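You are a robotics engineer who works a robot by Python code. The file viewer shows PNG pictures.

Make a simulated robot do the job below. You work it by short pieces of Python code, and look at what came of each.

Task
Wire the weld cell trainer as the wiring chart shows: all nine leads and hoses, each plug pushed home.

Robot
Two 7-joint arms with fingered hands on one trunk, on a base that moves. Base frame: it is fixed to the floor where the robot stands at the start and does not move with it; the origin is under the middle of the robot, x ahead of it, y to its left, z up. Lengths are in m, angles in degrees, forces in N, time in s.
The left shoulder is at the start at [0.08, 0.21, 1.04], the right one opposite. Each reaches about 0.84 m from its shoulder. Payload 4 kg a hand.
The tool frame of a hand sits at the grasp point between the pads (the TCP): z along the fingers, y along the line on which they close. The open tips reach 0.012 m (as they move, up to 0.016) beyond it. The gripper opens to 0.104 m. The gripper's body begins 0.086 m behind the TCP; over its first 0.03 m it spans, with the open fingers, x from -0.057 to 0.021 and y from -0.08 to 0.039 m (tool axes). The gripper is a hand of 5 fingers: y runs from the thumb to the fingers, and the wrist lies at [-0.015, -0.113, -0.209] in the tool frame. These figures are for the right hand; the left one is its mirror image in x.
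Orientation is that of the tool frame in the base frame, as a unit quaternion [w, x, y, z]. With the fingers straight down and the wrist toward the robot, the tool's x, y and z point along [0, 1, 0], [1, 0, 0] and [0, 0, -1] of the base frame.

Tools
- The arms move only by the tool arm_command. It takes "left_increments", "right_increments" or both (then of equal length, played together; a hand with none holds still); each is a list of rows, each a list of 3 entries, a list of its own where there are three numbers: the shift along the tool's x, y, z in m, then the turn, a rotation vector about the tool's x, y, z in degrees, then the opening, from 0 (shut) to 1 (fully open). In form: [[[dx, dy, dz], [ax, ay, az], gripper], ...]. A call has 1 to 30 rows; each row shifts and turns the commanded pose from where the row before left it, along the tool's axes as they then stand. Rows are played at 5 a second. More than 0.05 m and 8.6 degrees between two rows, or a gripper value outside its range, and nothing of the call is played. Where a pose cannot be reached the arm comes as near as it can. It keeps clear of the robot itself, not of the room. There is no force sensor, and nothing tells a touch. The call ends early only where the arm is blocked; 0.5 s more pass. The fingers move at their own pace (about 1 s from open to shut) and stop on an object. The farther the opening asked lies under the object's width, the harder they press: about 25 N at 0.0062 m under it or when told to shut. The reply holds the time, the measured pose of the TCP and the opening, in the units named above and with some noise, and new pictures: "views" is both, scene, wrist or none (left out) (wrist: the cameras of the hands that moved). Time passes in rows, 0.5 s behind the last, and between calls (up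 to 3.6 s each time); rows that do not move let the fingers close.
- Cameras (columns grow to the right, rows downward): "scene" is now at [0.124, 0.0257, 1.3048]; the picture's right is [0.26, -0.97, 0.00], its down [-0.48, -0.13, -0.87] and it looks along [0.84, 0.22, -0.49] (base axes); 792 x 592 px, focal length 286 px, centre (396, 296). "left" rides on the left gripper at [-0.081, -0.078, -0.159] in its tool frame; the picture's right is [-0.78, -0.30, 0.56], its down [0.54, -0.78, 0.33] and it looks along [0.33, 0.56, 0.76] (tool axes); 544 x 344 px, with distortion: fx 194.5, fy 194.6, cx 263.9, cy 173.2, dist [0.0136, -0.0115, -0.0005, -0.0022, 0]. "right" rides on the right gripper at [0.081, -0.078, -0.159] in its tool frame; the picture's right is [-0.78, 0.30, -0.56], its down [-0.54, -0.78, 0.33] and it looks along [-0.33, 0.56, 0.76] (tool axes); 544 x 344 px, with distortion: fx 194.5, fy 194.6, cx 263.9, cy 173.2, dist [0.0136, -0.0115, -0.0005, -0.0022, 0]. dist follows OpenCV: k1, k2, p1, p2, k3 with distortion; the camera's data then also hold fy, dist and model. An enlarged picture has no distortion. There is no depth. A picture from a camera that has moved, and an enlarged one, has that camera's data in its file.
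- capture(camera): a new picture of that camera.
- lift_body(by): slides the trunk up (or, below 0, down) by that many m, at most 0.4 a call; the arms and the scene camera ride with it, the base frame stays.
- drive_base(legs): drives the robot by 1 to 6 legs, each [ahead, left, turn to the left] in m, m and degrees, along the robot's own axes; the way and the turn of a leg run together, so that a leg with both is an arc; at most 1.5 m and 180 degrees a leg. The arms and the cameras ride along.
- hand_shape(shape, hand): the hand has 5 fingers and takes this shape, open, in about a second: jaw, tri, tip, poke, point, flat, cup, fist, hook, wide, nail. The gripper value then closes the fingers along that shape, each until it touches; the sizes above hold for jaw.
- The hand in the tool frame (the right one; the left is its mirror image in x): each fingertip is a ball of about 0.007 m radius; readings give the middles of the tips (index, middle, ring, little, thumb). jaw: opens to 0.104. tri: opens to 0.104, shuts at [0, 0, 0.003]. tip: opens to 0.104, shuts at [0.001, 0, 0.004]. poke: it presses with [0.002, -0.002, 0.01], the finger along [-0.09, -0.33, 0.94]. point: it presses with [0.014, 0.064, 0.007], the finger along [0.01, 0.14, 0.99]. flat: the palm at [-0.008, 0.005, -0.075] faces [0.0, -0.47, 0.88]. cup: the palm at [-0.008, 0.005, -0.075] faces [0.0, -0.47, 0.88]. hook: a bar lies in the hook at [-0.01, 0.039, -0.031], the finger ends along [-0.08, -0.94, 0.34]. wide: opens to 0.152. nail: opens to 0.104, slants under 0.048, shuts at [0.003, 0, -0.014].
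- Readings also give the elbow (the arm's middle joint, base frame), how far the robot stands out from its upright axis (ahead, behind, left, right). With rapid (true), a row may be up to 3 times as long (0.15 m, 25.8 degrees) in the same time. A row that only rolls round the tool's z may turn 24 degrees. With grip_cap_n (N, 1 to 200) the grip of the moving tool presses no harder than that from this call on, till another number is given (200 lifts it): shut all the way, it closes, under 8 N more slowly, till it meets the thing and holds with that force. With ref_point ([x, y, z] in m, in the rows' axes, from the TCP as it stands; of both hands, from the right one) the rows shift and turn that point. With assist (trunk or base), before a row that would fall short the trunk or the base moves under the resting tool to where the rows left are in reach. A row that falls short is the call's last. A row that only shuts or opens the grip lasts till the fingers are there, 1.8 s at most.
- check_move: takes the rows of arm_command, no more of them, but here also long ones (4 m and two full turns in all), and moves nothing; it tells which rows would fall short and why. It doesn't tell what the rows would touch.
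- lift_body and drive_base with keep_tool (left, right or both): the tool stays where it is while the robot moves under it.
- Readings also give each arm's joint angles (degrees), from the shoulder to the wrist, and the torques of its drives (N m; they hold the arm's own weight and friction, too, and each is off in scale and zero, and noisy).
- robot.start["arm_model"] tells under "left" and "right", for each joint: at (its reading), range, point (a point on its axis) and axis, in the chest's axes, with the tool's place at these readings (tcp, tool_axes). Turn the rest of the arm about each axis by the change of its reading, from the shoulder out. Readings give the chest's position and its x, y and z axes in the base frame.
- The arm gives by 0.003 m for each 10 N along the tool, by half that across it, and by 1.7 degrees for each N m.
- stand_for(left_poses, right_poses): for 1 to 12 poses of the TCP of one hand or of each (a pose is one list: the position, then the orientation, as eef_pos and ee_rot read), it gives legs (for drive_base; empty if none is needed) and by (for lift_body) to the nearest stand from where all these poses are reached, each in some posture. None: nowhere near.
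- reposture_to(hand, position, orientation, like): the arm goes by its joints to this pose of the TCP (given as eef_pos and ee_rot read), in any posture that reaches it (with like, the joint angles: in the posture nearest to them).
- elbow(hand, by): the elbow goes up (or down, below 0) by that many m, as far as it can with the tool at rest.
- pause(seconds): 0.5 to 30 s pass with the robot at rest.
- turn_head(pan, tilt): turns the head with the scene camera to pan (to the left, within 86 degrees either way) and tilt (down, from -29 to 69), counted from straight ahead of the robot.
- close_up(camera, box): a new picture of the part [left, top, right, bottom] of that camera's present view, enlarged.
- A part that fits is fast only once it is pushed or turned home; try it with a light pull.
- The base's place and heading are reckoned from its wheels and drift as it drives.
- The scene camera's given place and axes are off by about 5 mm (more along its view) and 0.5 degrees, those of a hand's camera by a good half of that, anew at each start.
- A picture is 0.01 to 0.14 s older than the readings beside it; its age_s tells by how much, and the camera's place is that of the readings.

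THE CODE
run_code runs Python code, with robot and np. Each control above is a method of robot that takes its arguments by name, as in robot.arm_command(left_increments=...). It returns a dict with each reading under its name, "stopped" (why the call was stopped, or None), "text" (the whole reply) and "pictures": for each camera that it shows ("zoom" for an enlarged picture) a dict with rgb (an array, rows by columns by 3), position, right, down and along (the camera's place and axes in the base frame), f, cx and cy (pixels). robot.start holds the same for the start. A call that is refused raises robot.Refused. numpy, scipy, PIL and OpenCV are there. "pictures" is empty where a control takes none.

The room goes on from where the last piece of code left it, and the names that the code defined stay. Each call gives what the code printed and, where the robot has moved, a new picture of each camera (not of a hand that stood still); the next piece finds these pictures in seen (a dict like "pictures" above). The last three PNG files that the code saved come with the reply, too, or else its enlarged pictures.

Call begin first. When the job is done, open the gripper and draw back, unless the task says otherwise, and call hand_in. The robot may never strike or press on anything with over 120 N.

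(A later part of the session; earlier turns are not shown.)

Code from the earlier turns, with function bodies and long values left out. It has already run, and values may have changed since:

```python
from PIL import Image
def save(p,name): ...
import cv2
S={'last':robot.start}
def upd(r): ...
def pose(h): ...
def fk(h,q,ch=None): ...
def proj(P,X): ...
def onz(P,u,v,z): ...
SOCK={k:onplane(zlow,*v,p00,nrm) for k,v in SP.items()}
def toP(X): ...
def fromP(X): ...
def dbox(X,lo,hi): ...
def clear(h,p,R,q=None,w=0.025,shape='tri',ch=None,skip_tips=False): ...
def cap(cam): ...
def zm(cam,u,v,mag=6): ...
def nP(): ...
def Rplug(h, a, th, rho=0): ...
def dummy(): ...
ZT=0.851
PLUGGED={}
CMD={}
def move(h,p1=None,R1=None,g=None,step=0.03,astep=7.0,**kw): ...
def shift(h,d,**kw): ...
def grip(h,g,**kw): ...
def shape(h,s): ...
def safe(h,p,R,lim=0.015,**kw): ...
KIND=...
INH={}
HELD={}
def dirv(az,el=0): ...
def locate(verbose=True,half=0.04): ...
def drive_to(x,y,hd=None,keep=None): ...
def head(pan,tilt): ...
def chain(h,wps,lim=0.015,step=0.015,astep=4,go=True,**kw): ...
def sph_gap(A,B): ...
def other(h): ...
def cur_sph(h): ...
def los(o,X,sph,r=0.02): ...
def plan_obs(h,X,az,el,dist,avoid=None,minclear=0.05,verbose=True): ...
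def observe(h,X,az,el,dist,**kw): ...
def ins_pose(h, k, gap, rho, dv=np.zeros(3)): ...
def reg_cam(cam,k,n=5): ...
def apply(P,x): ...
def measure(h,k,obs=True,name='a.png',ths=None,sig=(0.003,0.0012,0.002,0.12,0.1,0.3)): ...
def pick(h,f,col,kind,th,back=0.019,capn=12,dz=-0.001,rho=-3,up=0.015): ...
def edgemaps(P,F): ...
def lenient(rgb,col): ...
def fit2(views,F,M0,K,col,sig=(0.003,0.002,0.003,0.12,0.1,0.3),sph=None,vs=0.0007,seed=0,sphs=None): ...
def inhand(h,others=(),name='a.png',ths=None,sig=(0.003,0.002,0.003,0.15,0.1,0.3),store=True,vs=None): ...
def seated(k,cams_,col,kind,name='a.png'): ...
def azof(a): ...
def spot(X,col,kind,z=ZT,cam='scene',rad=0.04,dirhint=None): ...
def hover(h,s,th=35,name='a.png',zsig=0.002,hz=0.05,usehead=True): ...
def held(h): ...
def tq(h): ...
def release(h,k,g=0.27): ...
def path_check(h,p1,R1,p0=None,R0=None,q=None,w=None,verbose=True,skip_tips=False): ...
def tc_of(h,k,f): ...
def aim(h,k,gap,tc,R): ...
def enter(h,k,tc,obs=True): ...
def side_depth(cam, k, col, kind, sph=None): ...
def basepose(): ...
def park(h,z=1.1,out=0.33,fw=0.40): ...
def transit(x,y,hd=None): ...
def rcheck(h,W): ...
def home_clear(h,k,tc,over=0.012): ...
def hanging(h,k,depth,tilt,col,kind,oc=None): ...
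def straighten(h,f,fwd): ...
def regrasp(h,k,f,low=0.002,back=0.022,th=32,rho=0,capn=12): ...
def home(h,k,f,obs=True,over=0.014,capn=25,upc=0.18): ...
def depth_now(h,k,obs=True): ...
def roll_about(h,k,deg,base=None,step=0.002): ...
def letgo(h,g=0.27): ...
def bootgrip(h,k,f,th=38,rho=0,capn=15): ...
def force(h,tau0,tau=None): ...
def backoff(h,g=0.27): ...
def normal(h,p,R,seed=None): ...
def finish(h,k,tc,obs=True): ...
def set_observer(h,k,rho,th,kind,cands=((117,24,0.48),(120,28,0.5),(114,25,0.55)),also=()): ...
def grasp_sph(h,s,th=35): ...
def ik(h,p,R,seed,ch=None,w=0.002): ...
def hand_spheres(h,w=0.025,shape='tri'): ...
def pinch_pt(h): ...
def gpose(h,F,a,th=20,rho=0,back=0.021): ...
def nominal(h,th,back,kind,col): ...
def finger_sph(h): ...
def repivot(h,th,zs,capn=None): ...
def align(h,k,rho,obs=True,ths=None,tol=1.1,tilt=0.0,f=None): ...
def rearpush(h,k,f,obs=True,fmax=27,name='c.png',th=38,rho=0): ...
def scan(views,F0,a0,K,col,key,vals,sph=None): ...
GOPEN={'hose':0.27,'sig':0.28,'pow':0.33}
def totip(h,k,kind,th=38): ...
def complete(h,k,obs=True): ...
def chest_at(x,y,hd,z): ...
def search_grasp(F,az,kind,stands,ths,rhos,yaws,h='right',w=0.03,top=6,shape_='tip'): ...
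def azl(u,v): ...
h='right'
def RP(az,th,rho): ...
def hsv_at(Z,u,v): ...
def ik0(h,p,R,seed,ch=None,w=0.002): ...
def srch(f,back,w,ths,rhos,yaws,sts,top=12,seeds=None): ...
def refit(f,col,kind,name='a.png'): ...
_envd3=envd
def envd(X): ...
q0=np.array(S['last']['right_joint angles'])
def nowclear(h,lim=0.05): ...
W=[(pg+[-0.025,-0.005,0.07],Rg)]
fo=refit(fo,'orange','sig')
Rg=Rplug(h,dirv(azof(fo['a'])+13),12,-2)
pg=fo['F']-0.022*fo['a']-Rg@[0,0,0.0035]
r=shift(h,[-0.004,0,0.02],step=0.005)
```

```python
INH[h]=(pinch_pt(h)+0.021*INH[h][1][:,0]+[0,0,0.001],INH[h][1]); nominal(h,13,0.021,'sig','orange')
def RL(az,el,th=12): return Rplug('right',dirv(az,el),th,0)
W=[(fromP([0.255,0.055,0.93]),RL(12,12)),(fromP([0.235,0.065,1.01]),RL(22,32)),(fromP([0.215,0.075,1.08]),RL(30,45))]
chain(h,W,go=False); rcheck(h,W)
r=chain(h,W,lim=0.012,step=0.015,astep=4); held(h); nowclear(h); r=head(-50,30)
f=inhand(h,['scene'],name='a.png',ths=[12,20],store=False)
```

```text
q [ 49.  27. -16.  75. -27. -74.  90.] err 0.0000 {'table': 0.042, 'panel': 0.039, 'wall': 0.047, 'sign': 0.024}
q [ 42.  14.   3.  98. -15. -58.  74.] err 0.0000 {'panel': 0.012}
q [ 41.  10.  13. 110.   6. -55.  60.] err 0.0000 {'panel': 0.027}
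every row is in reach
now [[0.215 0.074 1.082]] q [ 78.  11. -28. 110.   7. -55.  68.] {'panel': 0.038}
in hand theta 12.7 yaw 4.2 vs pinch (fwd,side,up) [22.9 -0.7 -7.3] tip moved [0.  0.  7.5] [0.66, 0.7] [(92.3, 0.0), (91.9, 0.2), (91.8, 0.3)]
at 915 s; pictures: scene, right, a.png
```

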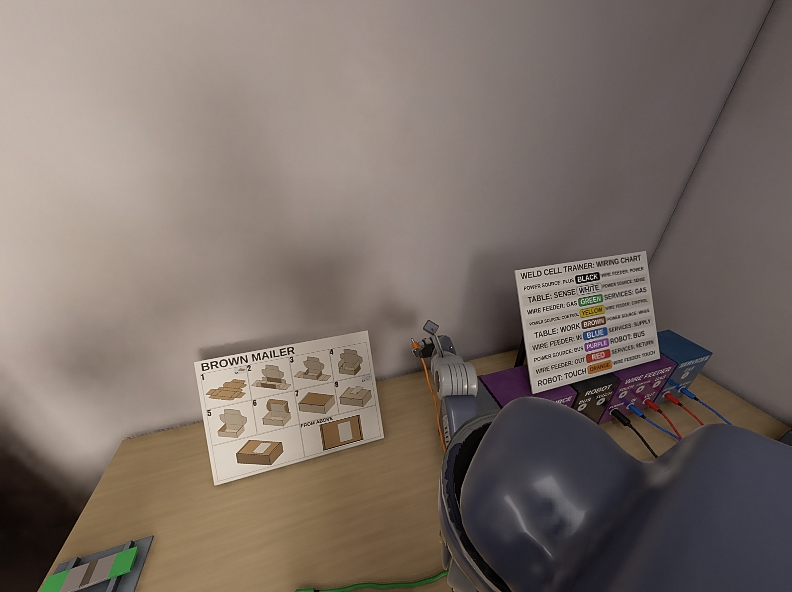

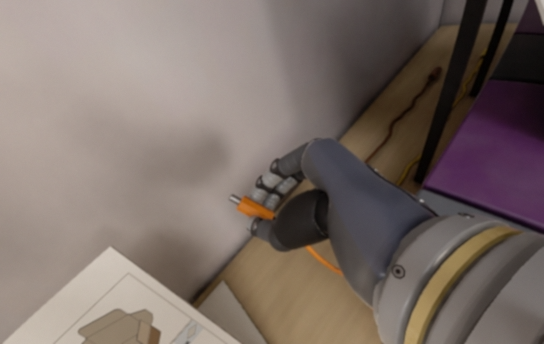

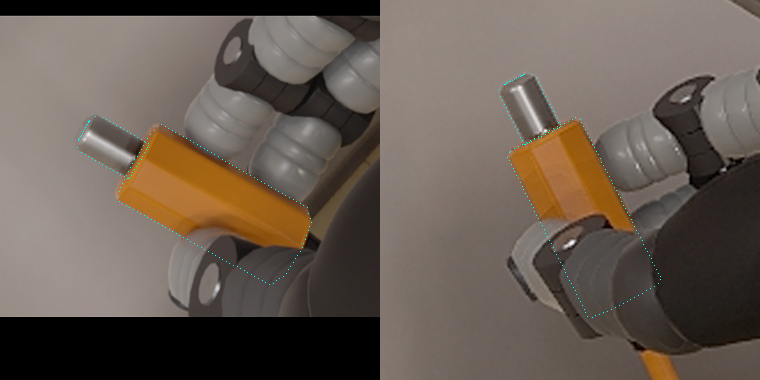

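```python
def tips_overlay(h,views,name='a.png',size=420,mm=75):
    p,R=pose(h); ft=np.array(S['last'][h+'_fingertips'])[[0,1,4]]; X=p+ft@R.T; ims=[]
    for Z in views:
        c=proj(Z,X.mean(0))[0]; d=(X.mean(0)-Z['position'])@Z['along']; s=size/(mm/1000*Z['f']/d)
        A=np.array([[s,0,size/2-s*c[0]],[0,s,size/2-s*c[1]]]); im=cv2.warpAffine(Z['rgb'],A,(size,size),flags=cv2.INTER_CUBIC)
        for x in X:
            u=A@np.r_[proj(Z,x)[0],1]; rr=0.007*Z['f']/((x-Z['position'])@Z['along'])*s; cv2.circle(im,(int(u[0]),int(u[1])),int(rr),(0,255,0),1)
        ims.append(im)
    Image.fromarray(np.hstack(ims)).save(name)
tips_overlay(h,f['views']); print([(s*1000).round(1) for s in f['sh']])
```

```text
[array([0., 0., 0.]), array([-0.5, -1.5, -0.2])]
at 915 s; pictures: a.png
```

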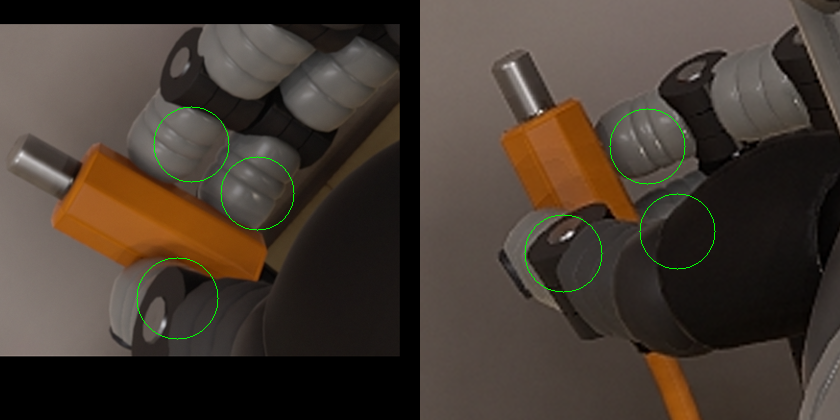

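```python
W=[(fromP([0.19,0.085,1.16]),RL(34,55))]; r=chain(h,W,lim=0.015,step=0.015,astep=4); held(h)
r=drive_to(0.60,0.28,18,keep='right'); held(h); nowclear(h)
W=[(fromP([0.13,0.10,1.25]),RL(38,68)),(fromP([0.06,0.11,1.325]),RL(40,77))]
chain(h,W,go=False); rcheck(h,W)
r=chain(h,W,lim=0.02,step=0.015,astep=4); held(h); nowclear(h); r=head(-35,25); dummy()
```

```text
base [0.5949, 0.2731, 18.5]
now [[0.19  0.083 1.161]] q [ 43.  44. -30.  75.   5. -44.  92.] {}
q [ 36.  37. -11.  94.  14. -48.  80.] err 0.0000 {}
q [ 29.  34.   2. 110.  18. -57.  78.] err 0.0000 {}
every row is in reach
now [[0.059 0.111 1.324]] q [ 51.  37. -26. 111.  19. -53.  93.] {}
at 928 s; pictures: scene, right, left, x.png
```

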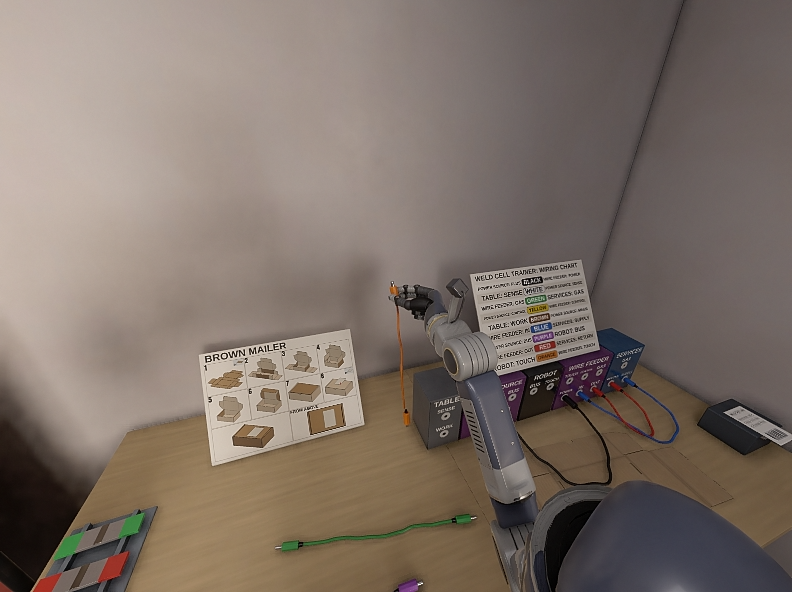

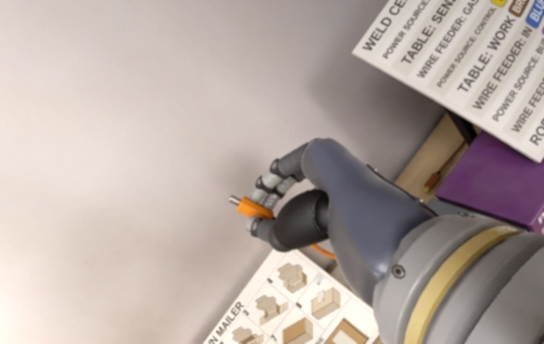

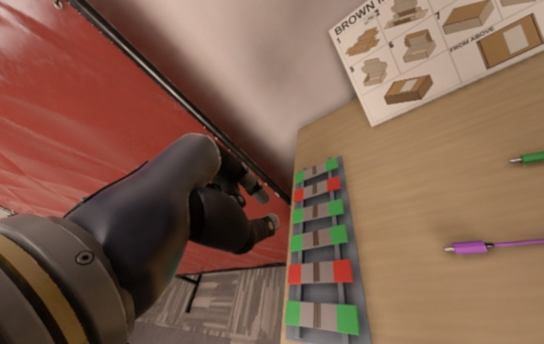

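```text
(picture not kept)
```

```python
r=drive_to(0.40,0.22); r=drive_to(0.40,0.22,0); held(h); r=head(-35,40); locate(); nowclear(h)
def topview(name='a.png',cam='scene',z=ZT+0.005,x0=-0.46,x1=0.04,y0=-0.85,y1=0.45,res=0.001,P=None):
    P=P or cap(cam); xs=np.arange(x1,x0,-res); ys=np.arange(y1,y0,-res); XX,YY=np.meshgrid(xs,ys,indexing='ij')
    uv=proj(P,fromP(np.c_[XX.ravel(),YY.ravel(),np.full(XX.size,z)])).astype(np.float32)
    im=cv2.remap(P['rgb'],uv[:,0].reshape(XX.shape),uv[:,1].reshape(XX.shape),cv2.INTER_CUBIC); im=np.clip(im*1.3,0,255).astype(np.uint8)
    for x in np.arange(-0.4,0.31,0.1):
        for y in np.arange(-0.8,0.81,0.1):
            u,v=int((y1-y)/res),int((x1-x)/res); cv2.drawMarker(im,(u,v),(0,255,255),cv2.MARKER_CROSS,7,1)
            if abs(x+0.4)<0.01: cv2.putText(im,'%.1f'%y,(u-14,v+22),0,0.45,(0,255,255),1)
        cv2.putText(im,'%.1f'%x,(2,int((x1-x)/res)+4),0,0.45,(0,255,255),1)
    Image.fromarray(im).save(name)
topview()
```

```text
base [0.4071, 0.2222, 17.8]
base [0.4017, 0.2213, -0.3]
located 8 shift [-4.7 -9. ] -0.65 dz -0.2 res 0.4 {'o': array([ 1.2186, -0.041 ,  0.    ]), 'a': np.float64(1.2737915630403465)}
now [[-0.237 -0.131  1.323]] q [ 51.  37. -26. 111.  19. -53.  93.] {}
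at 938 s; pictures: scene, right, left, a.png
```

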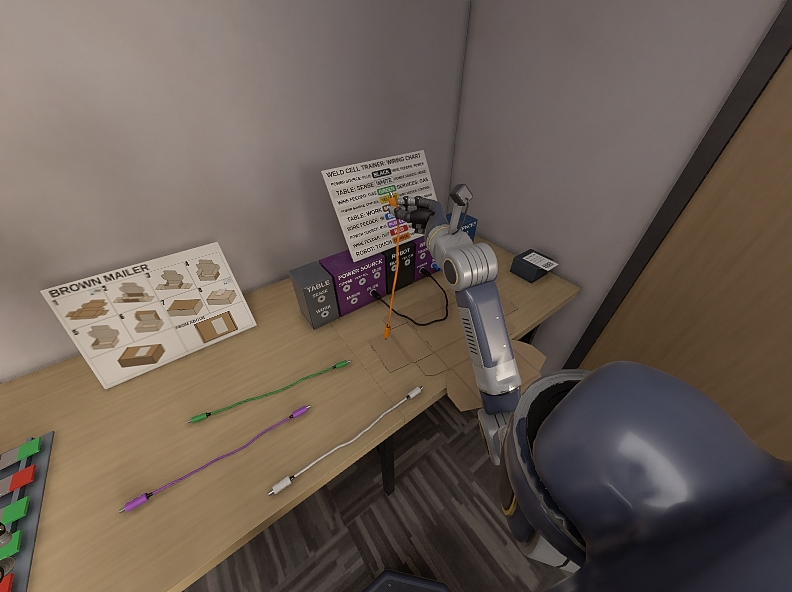

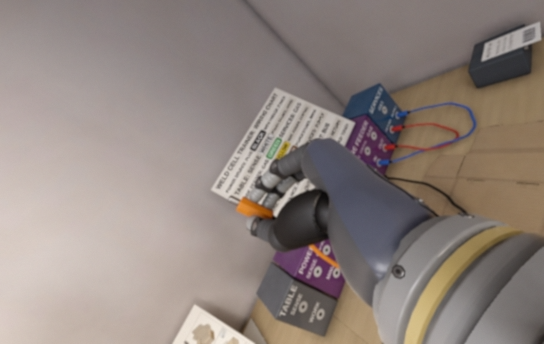

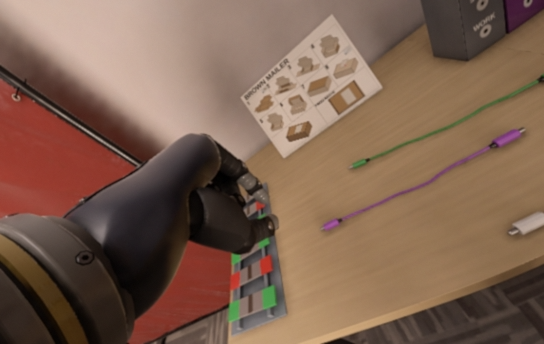

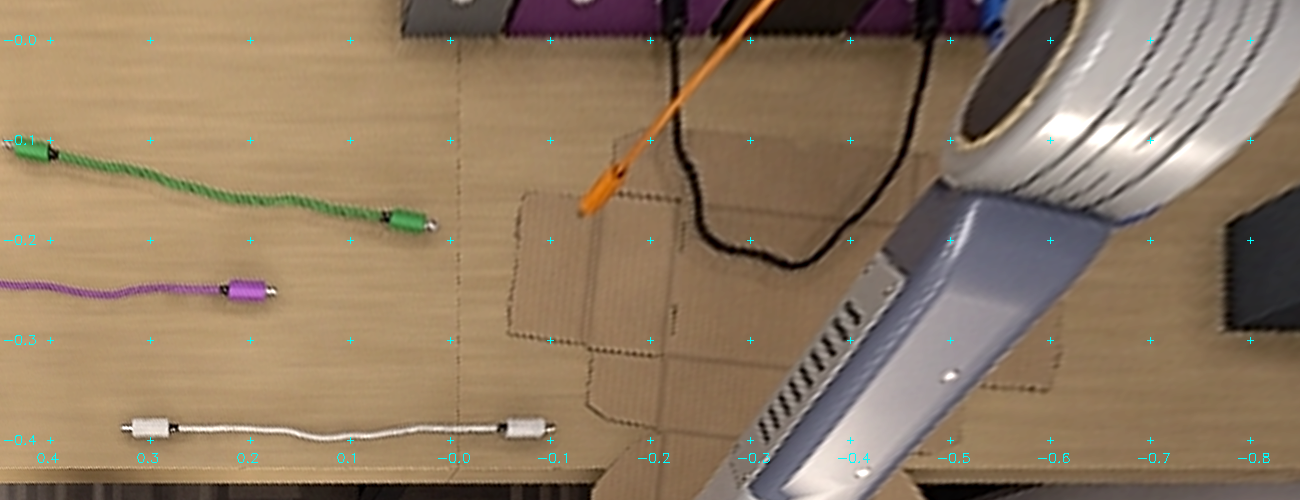

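```python
r=drive_to(0.355,0.10); held(h); nowclear(h)
W=[(fromP([-0.295,-0.245,1.275]),RL(25,76)),(fromP([-0.293,-0.285,1.245]),RL(10,74)),(fromP([-0.285,-0.345,1.205]),RL(0,68)),(fromP([-0.26,-0.405,1.15]),RL(-8,58))]
chain(h,W,go=False); rcheck(h,W)
r=chain(h,W,lim=0.02,step=0.012,astep=4); held(h); nowclear(h); r=head(-40,42); topview()
```

```text
base [0.355, 0.0992, -0.8]
now [[-0.291 -0.252  1.322]] q [ 51.  37. -26. 111.  19. -53.  93.] {}
q [ 43.  27. -14. 110.  26. -49.  77.] err 0.0000 {}
q [ 29.  23.  -3. 108.   1. -45.  88.] err 0.0000 {}
q [ 24.  26.   5. 100. -12. -44.  92.] err 0.0000 {}
q [ 22.  34.  10.  84. -24. -45.  94.] err 0.0000 {}
every row is in reach
now [[-0.259 -0.403  1.15 ]] q [ 42.  34. -19.  84. -21. -48. 108.] {}
at 951 s; pictures: scene, right, left, a.png
```

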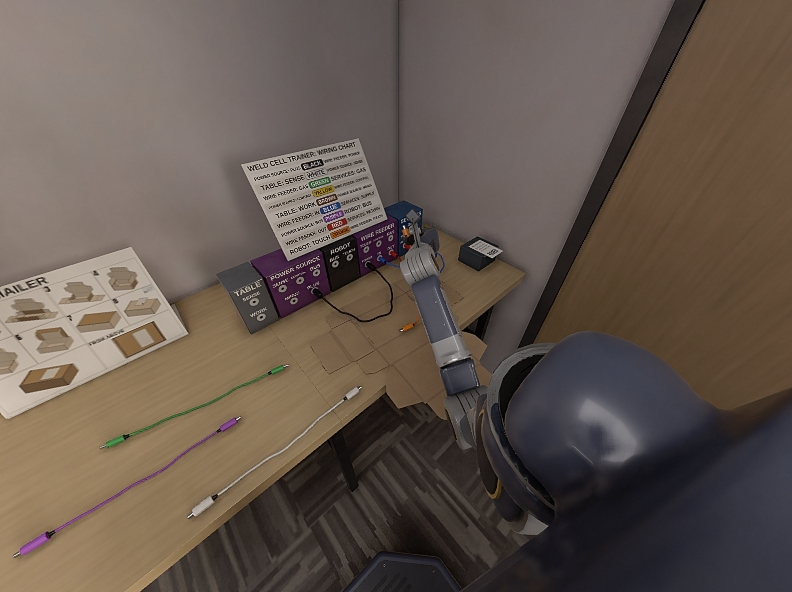

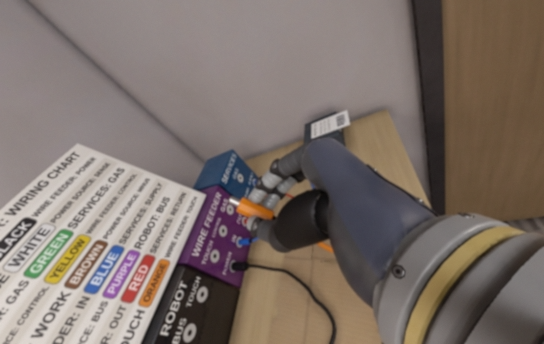

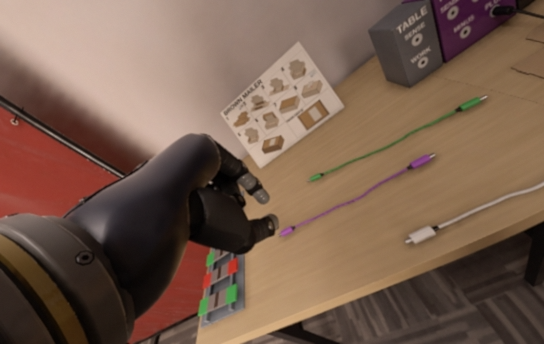

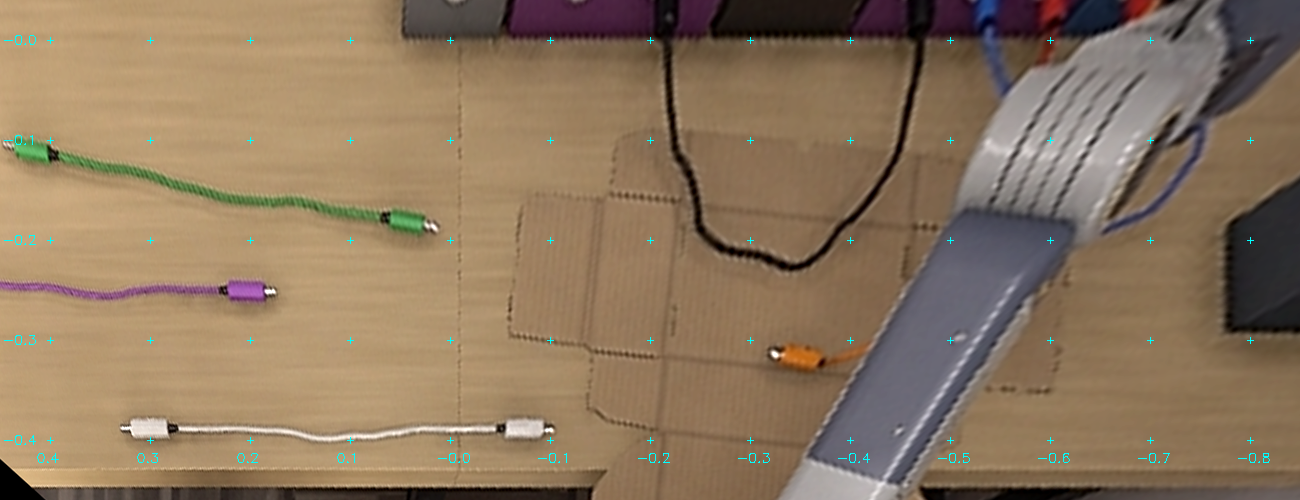

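```python
r=drive_to(0.43,-0.10,0,keep='right'); held(h)
W=[(fromP([-0.215,-0.435,1.095]),RL(-6,44)),(fromP([-0.16,-0.44,1.04]),RL(-2,25))]
r=chain(h,W,lim=0.02,step=0.012,astep=4); held(h); nowclear(h)
r=drive_to(0.545,-0.23,0,keep='right'); held(h); r=head(-12,42); locate()
W=[(fromP([-0.115,-0.435,1.0]),RL(1,10))]
r=chain(h,W,lim=0.02,step=0.012,astep=4); held(h); nowclear(h); k='WF_TOUCH'
set_observer(h,k,0,12,'sig'); topview()
```

```text
base [0.4288, -0.097, 0.5]
now [[-0.161 -0.443  1.037]] q [ 23.  37. -22.  78. -25. -80. 101.] {}
base [0.5423, -0.2288, -0.5]
located 12 shift [1.4 0.9] -0.15 dz 0.4 res 0.7 {'o': array([ 1.22, -0.04,  0.  ]), 'a': np.float64(1.1272324993642426)}
now [[-0.116 -0.435  1.001]] q [   8.   33.  -27.   83.  -27. -103.  104.] {}
home pose q [-10.  56.   2.  39. -40. -88. 100.] err 0.0000 {'panel': 0.007, 'chart': 0.03}
obs [ 1.1311 -0.1341  1.0212] [ 30.  20. -31.  87.  53. -49.   5.] clear 0.040 gap 0.207 (-30, 0.8) los 0.004
at 970 s; pictures: scene, right, left, a.png
```

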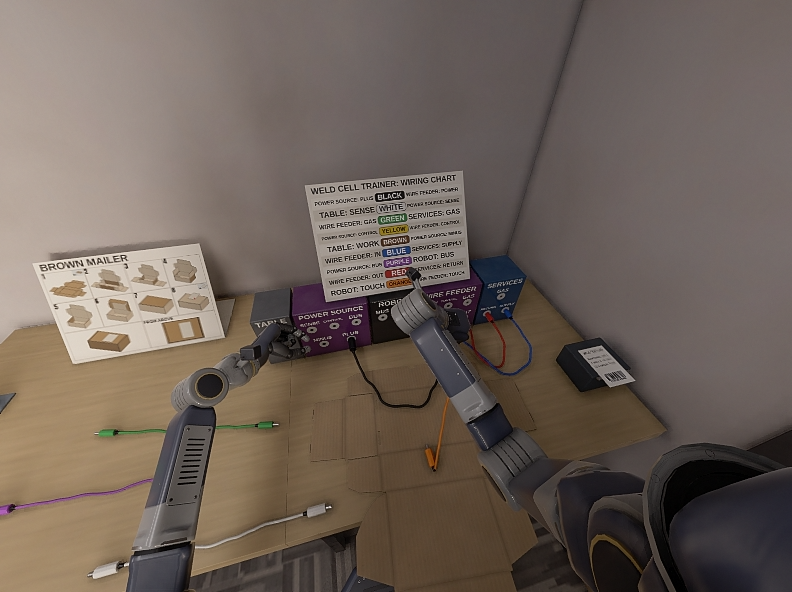

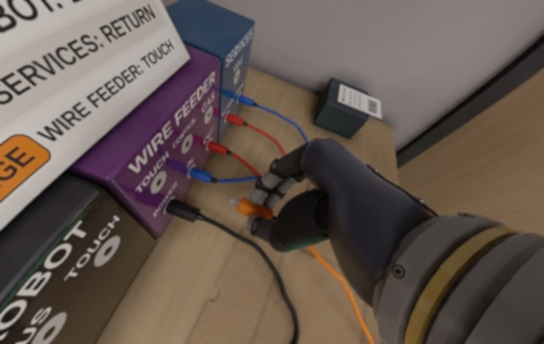

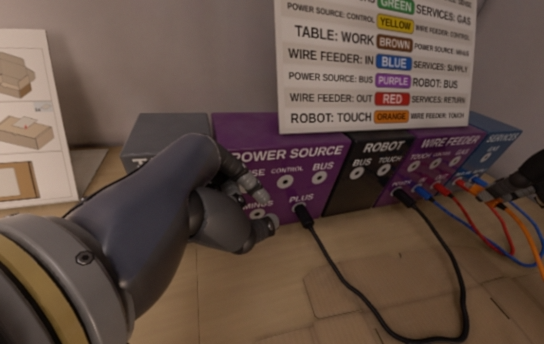

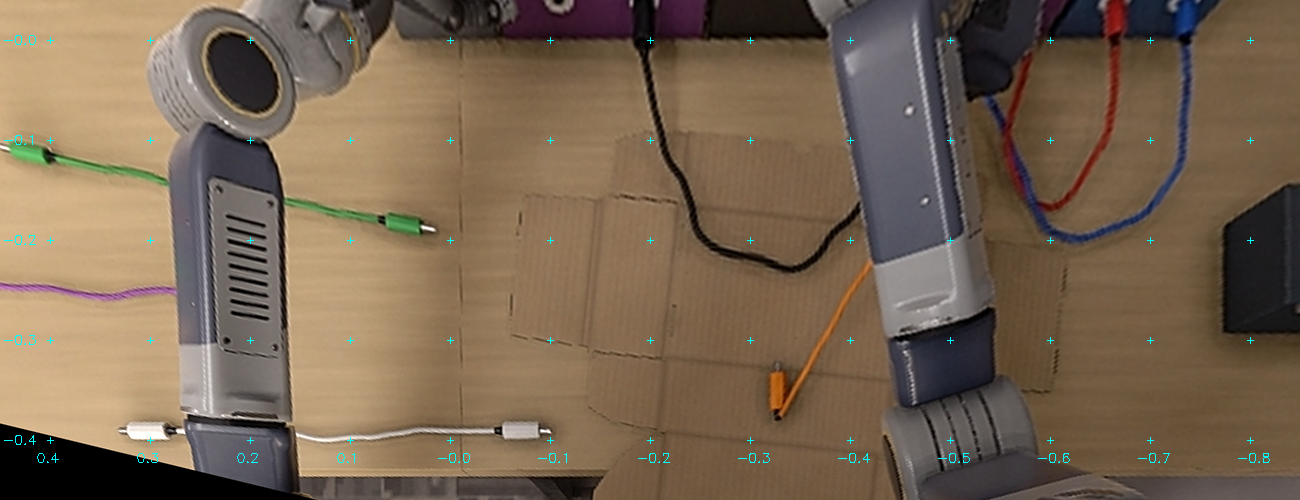

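```python
z=zm('scene',436,445,5); save(z,'a.png')
```

```text
at 970 s; pictures: a.png
```

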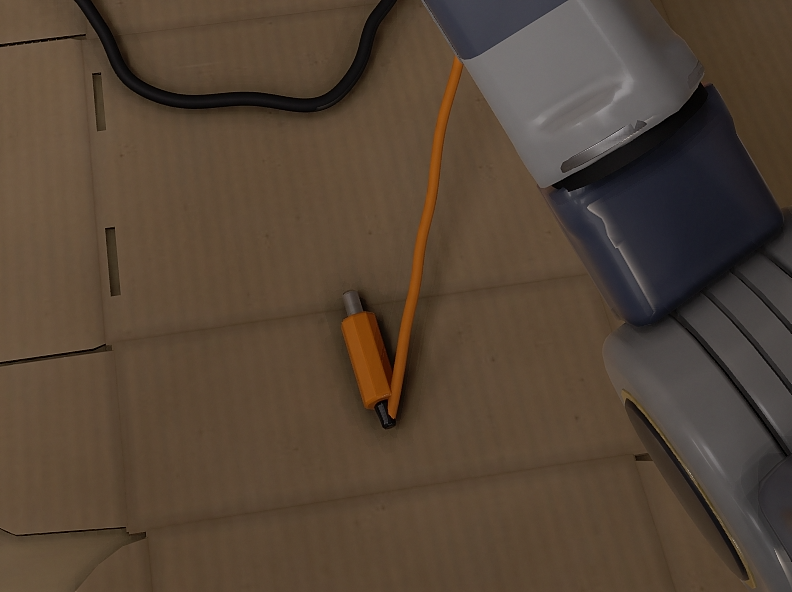

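```python
f=inhand(h,['left'],name=None,ths=[12,20]); p,R=ins_pose(h,k,0.025,0); r=safe(h,p,R,lim=0.012,step=0.01,astep=3); held(h)
f=measure(h,k,ths=[12,20]); z=zm('scene',436,440,4); save(z,'b.png')
```

```text
in hand theta 25.4 yaw 6.8 vs pinch (fwd,side,up) [20.3 -3.7 -1.6] tip moved [-3.  -2.1  7.6] [0.54, 0.54] [(77.8, 0.0), (77.8, 0.0), (77.5, 0.3)]
in hand theta 24.8 yaw 4.2 vs pinch (fwd,side,up) [22.5 -2.6 -3. ] tip moved [ 0.4 -0.2  1.4] [0.6, 0.57] [(89.8, 0.0), (89.6, 0.0), (89.6, 0.1)]
WF_TOUCH tip (in,left,up) mm [-23.7   0.2  -1.8] axis left 2.7 up 0.6 deg | rings 4 0.3 5 0.3 bias [-1.3  0.3 -0.4] landing [ 1.1 -0.3 -0.2] w 0.0123
at 972 s; pictures: scene, right, a.png, b.png
```

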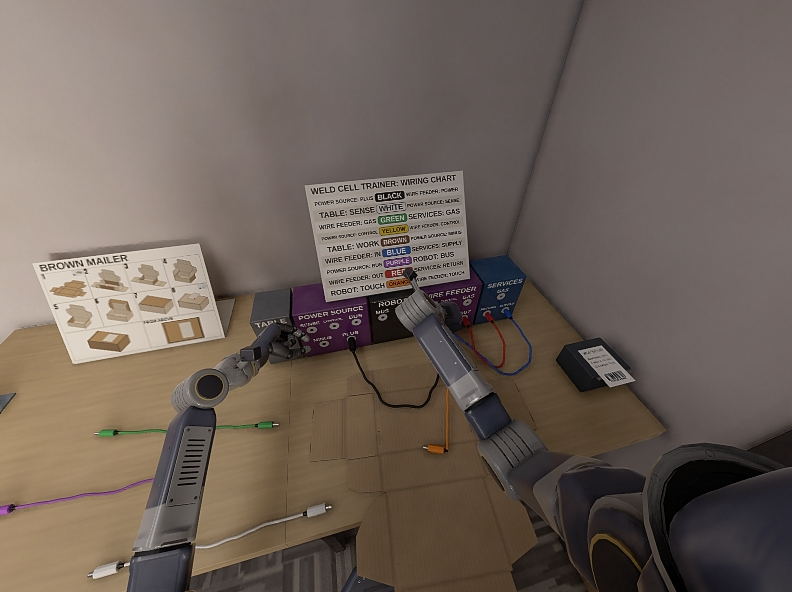

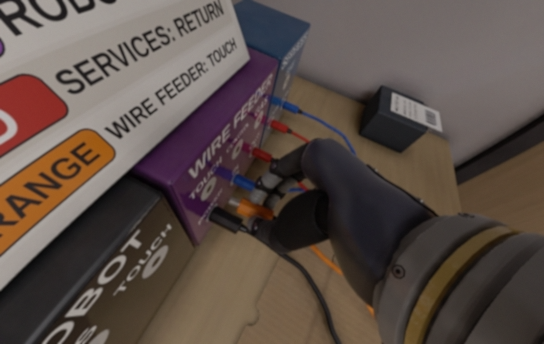

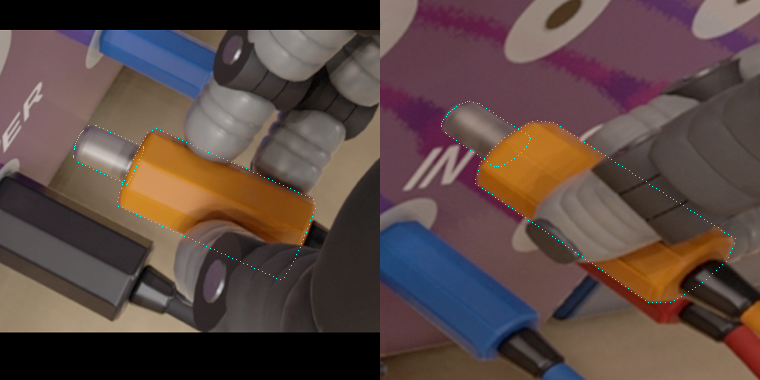

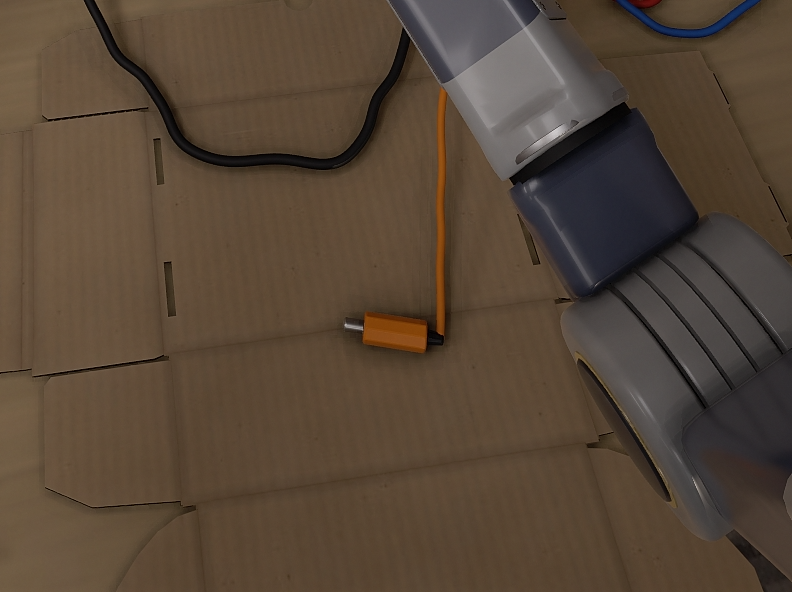

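```python
tc,f=align(h,k,0,f=f); home_clear(h,k,tc,over=0.0)
if np.hypot(*f['err'][1:])<0.0018: f=enter(h,k,tc)
```

```text
in hand theta 25.2 yaw 4.3 vs pinch (fwd,side,up) [21.1 -0.8 -2.2] tip moved [-1.2  1.7 -1.2] [0.6, 0.51] [(82.6, 0.0), (81.8, 0.0), (81.7, 0.1)]
WF_TOUCH tip (in,left,up) mm [-9.5 -0.9 -0.4] axis left -0.0 up -0.4 deg | rings 3 0.5 4 0.3 bias [-0.1  0.1 -1. ] landing [ 1.5  0.9 -0.3] w 0.0123
in hand theta 25.8 yaw 6.2 vs pinch (fwd,side,up) [21.3 -0.8 -4.1] tip moved [-0.5  1.6  2.5] [0.58, 0.44] [(78.0, 0.0), (77.8, 0.1), (77.7, 0.4)]
WF_TOUCH tip (in,left,up) mm [-3.9 -1.   0.3] axis left -2.0 up -1.0 deg | rings 2 0.1 3 0.2 bias [-0.8  0.9  0.6] landing [ 0.8 -0.   0.9] w 0.0112
at home: q [  2.  44. -22.  59. -26. -85. 107.] err 0.0000 {'panel(body)': 0.035}
in hand theta 28.4 yaw 7.1 vs pinch (fwd,side,up) [20.2 -1.6 -3.1] tip moved [-1.6 -0.7  0.2] [0.54, 0.37] [(66.3, 0.0), (66.1, 0.1), (65.8, 0.2)]
WF_TOUCH tip (in,left,up) mm [ 2.8 -0.6 -1.5] axis left -2.9 up -3.7 deg | rings 1 0.0 3 0.2 bias [-0.   1.3 -0. ] landing [-2.8 -1.3  0.4] w 0.0117
at 976 s; pictures: scene, right, a.png, b.png
```

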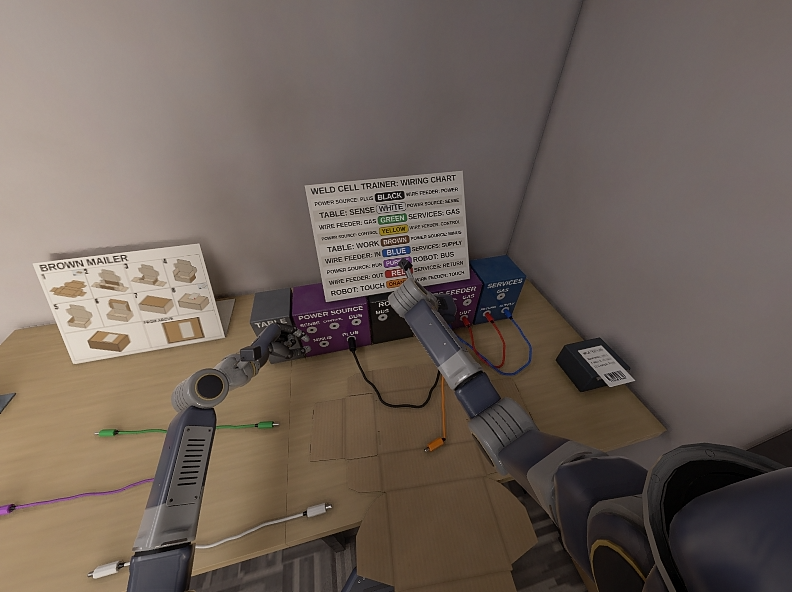

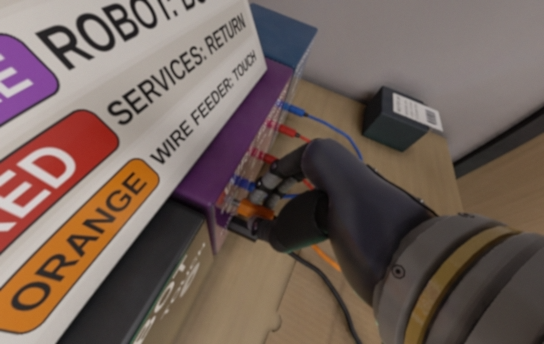

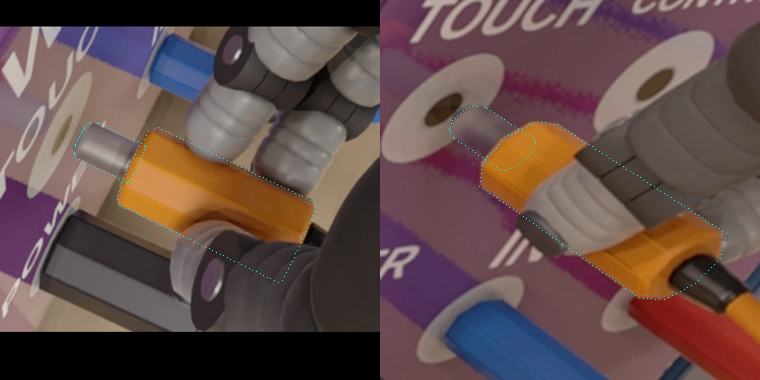

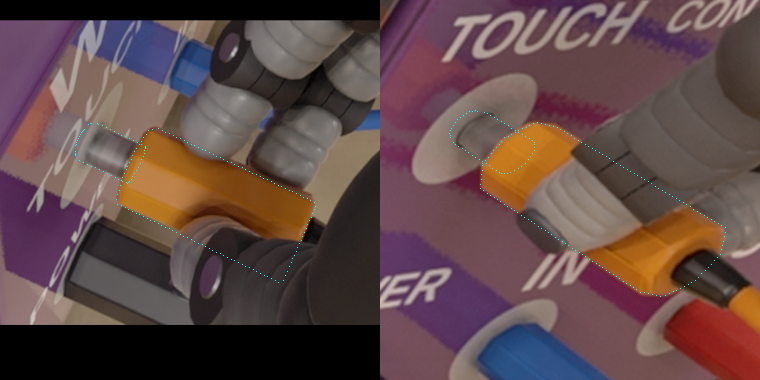

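```python
tau0=np.array(S['last'][h+'_joint torques'])
r=shift(h,nP()*0.003+[0,0.0012,0.0008],step=0.0018,learn=False); held(h); print(force(h,tau0))
f=measure(h,k,name='a.png'); d,v,g=depth_now(h,k); print(d)
```

```text
[ 2.4  0.4 -0.4]
in hand theta 28.8 yaw 5.6 vs pinch (fwd,side,up) [21.6 -1.  -3.8] tip moved [ 0.8 -0.1  1.5] [0.49, 0.36] [(62.8, 0.0), (62.5, 0.1), (62.4, 0.1)]
WF_TOUCH tip (in,left,up) mm [ 6.5 -0.8 -0.9] axis left -1.7 up -3.9 deg | rings 0 0 2 0.2 bias [0. 0. 0.] landing [-3.4 -1.4  1.2] w 0.0106
-6.049479609580361
at 976 s; pictures: scene, a.png
```

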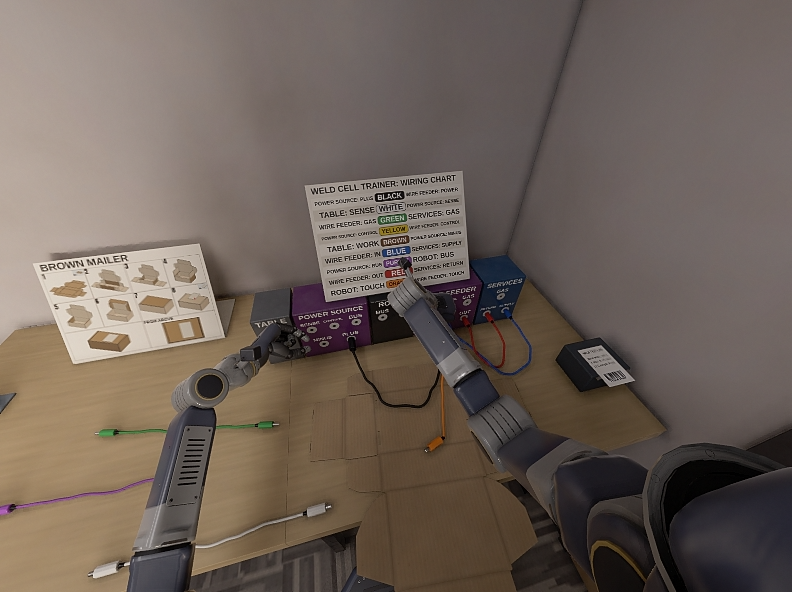

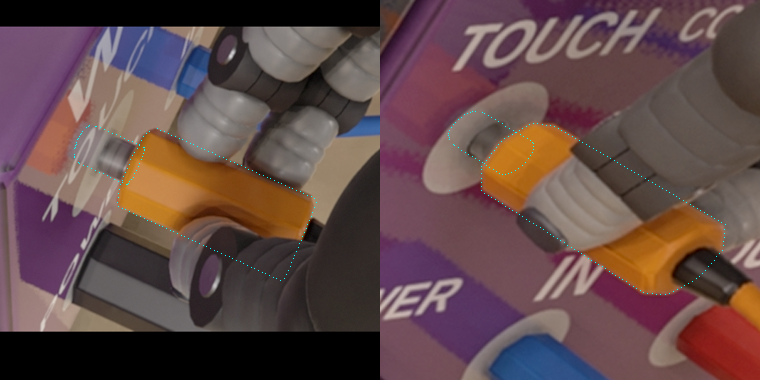

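```python
def finish2(h,k,d,obs=True,rho=0):
    kind,col=HELD[h]; oc=other(h) if obs is True else obs; l=KIND[kind]['l']*1000
    e=pose(h)[0]-CMD[h][0]; r=shift(h,e*0.7,step=0.004,learn=False); r=grip(h,GOPEN[kind]-0.02); r=shift(h,[-0.02,0,0.03],step=0.008); r=shift(h,[-0.05,0,0.04],step=0.02)
    r=totip(h,k,kind)
    f=hanging(h,k,max(l+d,4)/1000,2,col,kind,oc); S['hang']=f
    if (f['tip']-SOCK[k])@nP()<0.0035 or f['a']@nP()<np.cos(np.radians(9)) or min(f['q'])<0.3: raise Exception('hangs shallow')
    d=rearpush(h,k,f,obs,rho=rho); PLUGGED[k]=col
    return seated(k,[h,oc],col,kind,name='b.png')
finish2(h,k,d)
```

```text
tip [ 6.2 -0.5 -1.1] axis [-1.   3.6] [0.56, 0.48] [(98.5, 0.0), (98.5, 0.2), (98.0, 0.1)] bias [ 0.9  0.1 -0.4]
landed [1.6 1.7 0.8]
landed [0.6 1.  0.5]
w 0.0006
  shoulder -1.7 [0.5] F [18.   0.5  0.7] [-7.8 -3.3 -2.4] 0.0006
  shoulder -0.7 [0.46] F [21.2  2.2 -0.9] [-8.3 -4.1 -1.1] 0.0006
WF_TOUCH shoulder (in,left,up) mm [-0.2  0.1 -0.6] [0.55, 0.48] [(96.1, 0.0), (96.1, 0.1), (96.1, 0.1)]
at 999 s; pictures: scene, right, a.png, c.png, b.png
```

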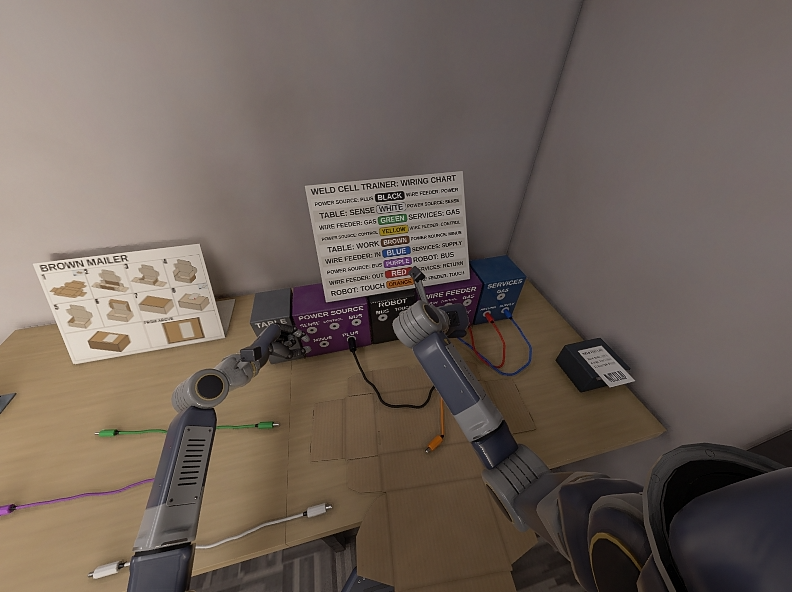

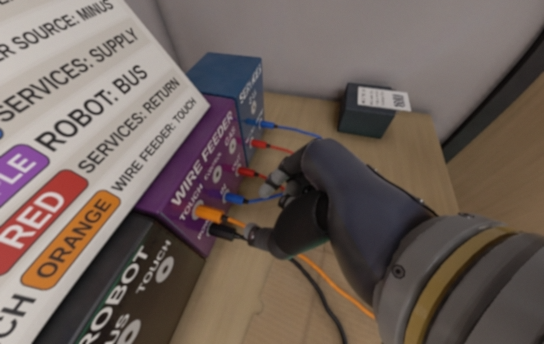

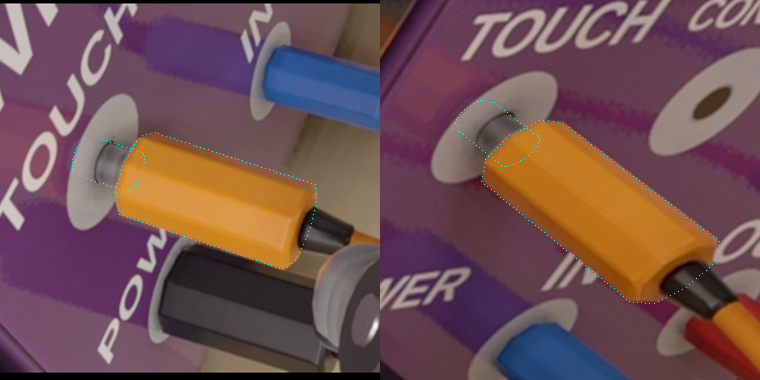

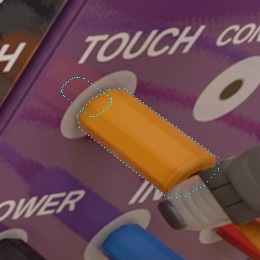

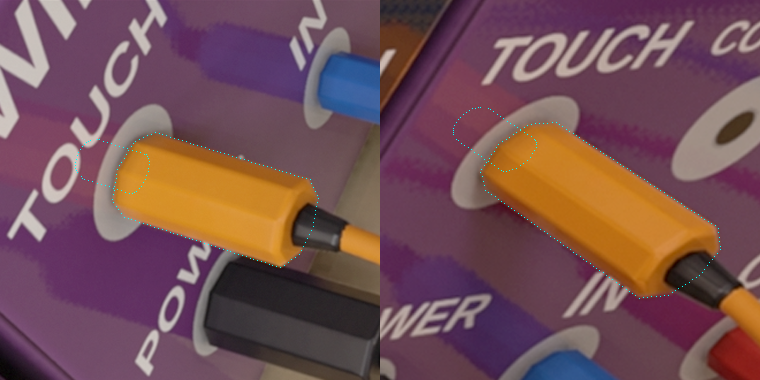

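```python
r=shift(h,[-0.06,0,0.04]); P=cap('scene'); X=onz(P,435,445,ZT+0.011)
s=spot(X,'orange','sig',z=ZT+0.003,dirhint=dirv(130)); print(toP(s['F']))
q0=np.array(S['last']['right_joint angles'])
for st in (None,(0.48,-0.23,0,1.316),(0.45,-0.3,0,1.316),(0.42,-0.3,0,1.316)):
  for yw in (0,-20):
    R=Rplug(h,dirv(azof(s['a'])+yw),8,-4); p=s['F']-0.022*s['a']; ch=chest_at(*st) if st else None
    q,e,a=ik0(h,p,R,[20,30,-10,100,30,-90,-30],ch); print(st,yw,q.round(0),round(e,4),round(a,1))
dummy()
```

```text
spot [ 0.8931 -0.3789  0.862 ] az 115 score 0.88
[[-0.3335 -0.3324  0.862 ]]
None 0 [ 22. -18.  -5. 108.  33. -66. -47.] 0.0 0.0
None -20 [ 23. -25. -12. 112.  18. -51. -24.] 0.0 0.0
(0.48, -0.23, 0, 1.316) 0 [ 21.  -5.  -9.  99.  31. -66. -41.] 0.0 0.0
(0.48, -0.23, 0, 1.316) -20 [ 20. -11. -14. 103.  14. -54. -14.] 0.0 0.0
(0.45, -0.3, 0, 1.316) 0 [ 13.   0. -17.  94.  23. -59. -24.] 0.0 0.0
(0.45, -0.3, 0, 1.316) -20 [ 11.  -4. -22.  98.   1. -52.   8.] 0.0 0.0
(0.42, -0.3, 0, 1.316) 0 [ 12.   6. -17.  88.  24. -59. -23.] 0.0 0.0
(0.42, -0.3, 0, 1.316) -20 [  8.   2. -20.  92.   3. -53.   9.] 0.0 0.0
at 1000 s; pictures: scene, right, x.png
```

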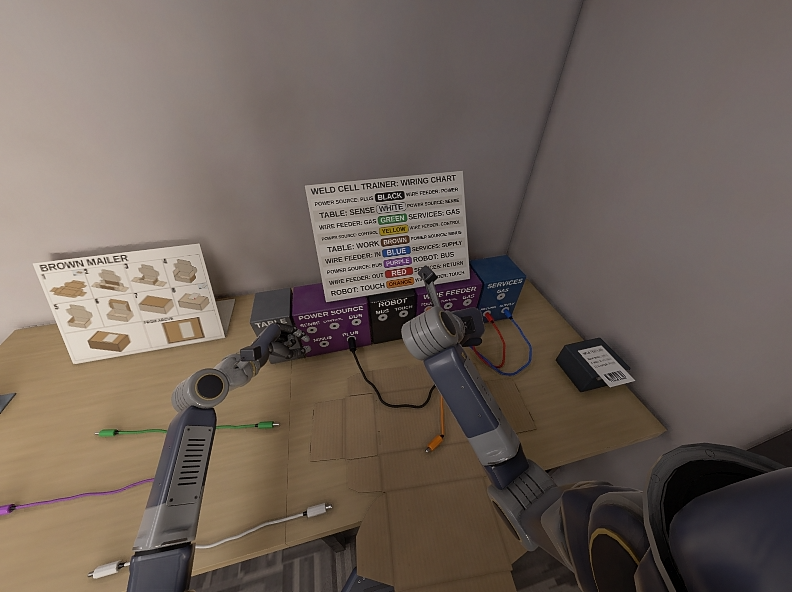

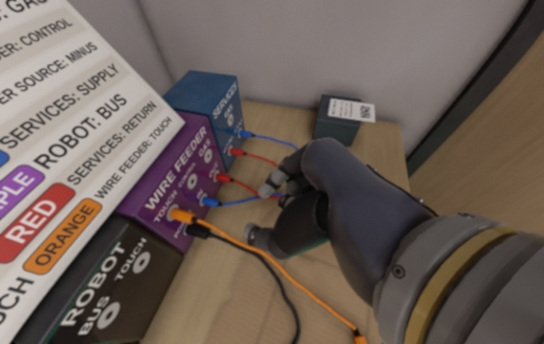

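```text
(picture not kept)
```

```python
r=shape(h,'tri'); r=grip(h,0.28)
pg,Rg=gpose(h,s['F'],s['a'],8,-3,0.019)
W=[(fromP([-0.24,-0.39,1.03]),Rplug(h,dirv(55),20,0)),(pg+[0,0,0.1],Rg)]
chain(h,W,go=False); rcheck(h,W); r=chain(h,W,lim=0.02,step=0.03,astep=7); nowclear(h)
f=hover(h,s,th=8)
```

```text
q [  9.   5. -10. 125.  -7. -89.  41.] err 0.0000 {}
q [  7. -11.   6. 124.  30. -84. -30.] err 0.0000 {}
every row is in reach
now [[-0.326 -0.35   0.966]] q [ 31. -11. -15. 125.  28. -87. -35.] {}
lying [ 0.8932 -0.3777  0.8594] az 117 under 0.8514 [0.67, 0.55] [(116.4, 0.0), (116.4, 0.1), (116.0, 0.1)] [ 0.1 -1.6  0.5]
at 1008 s; pictures: scene, right, a.png
```

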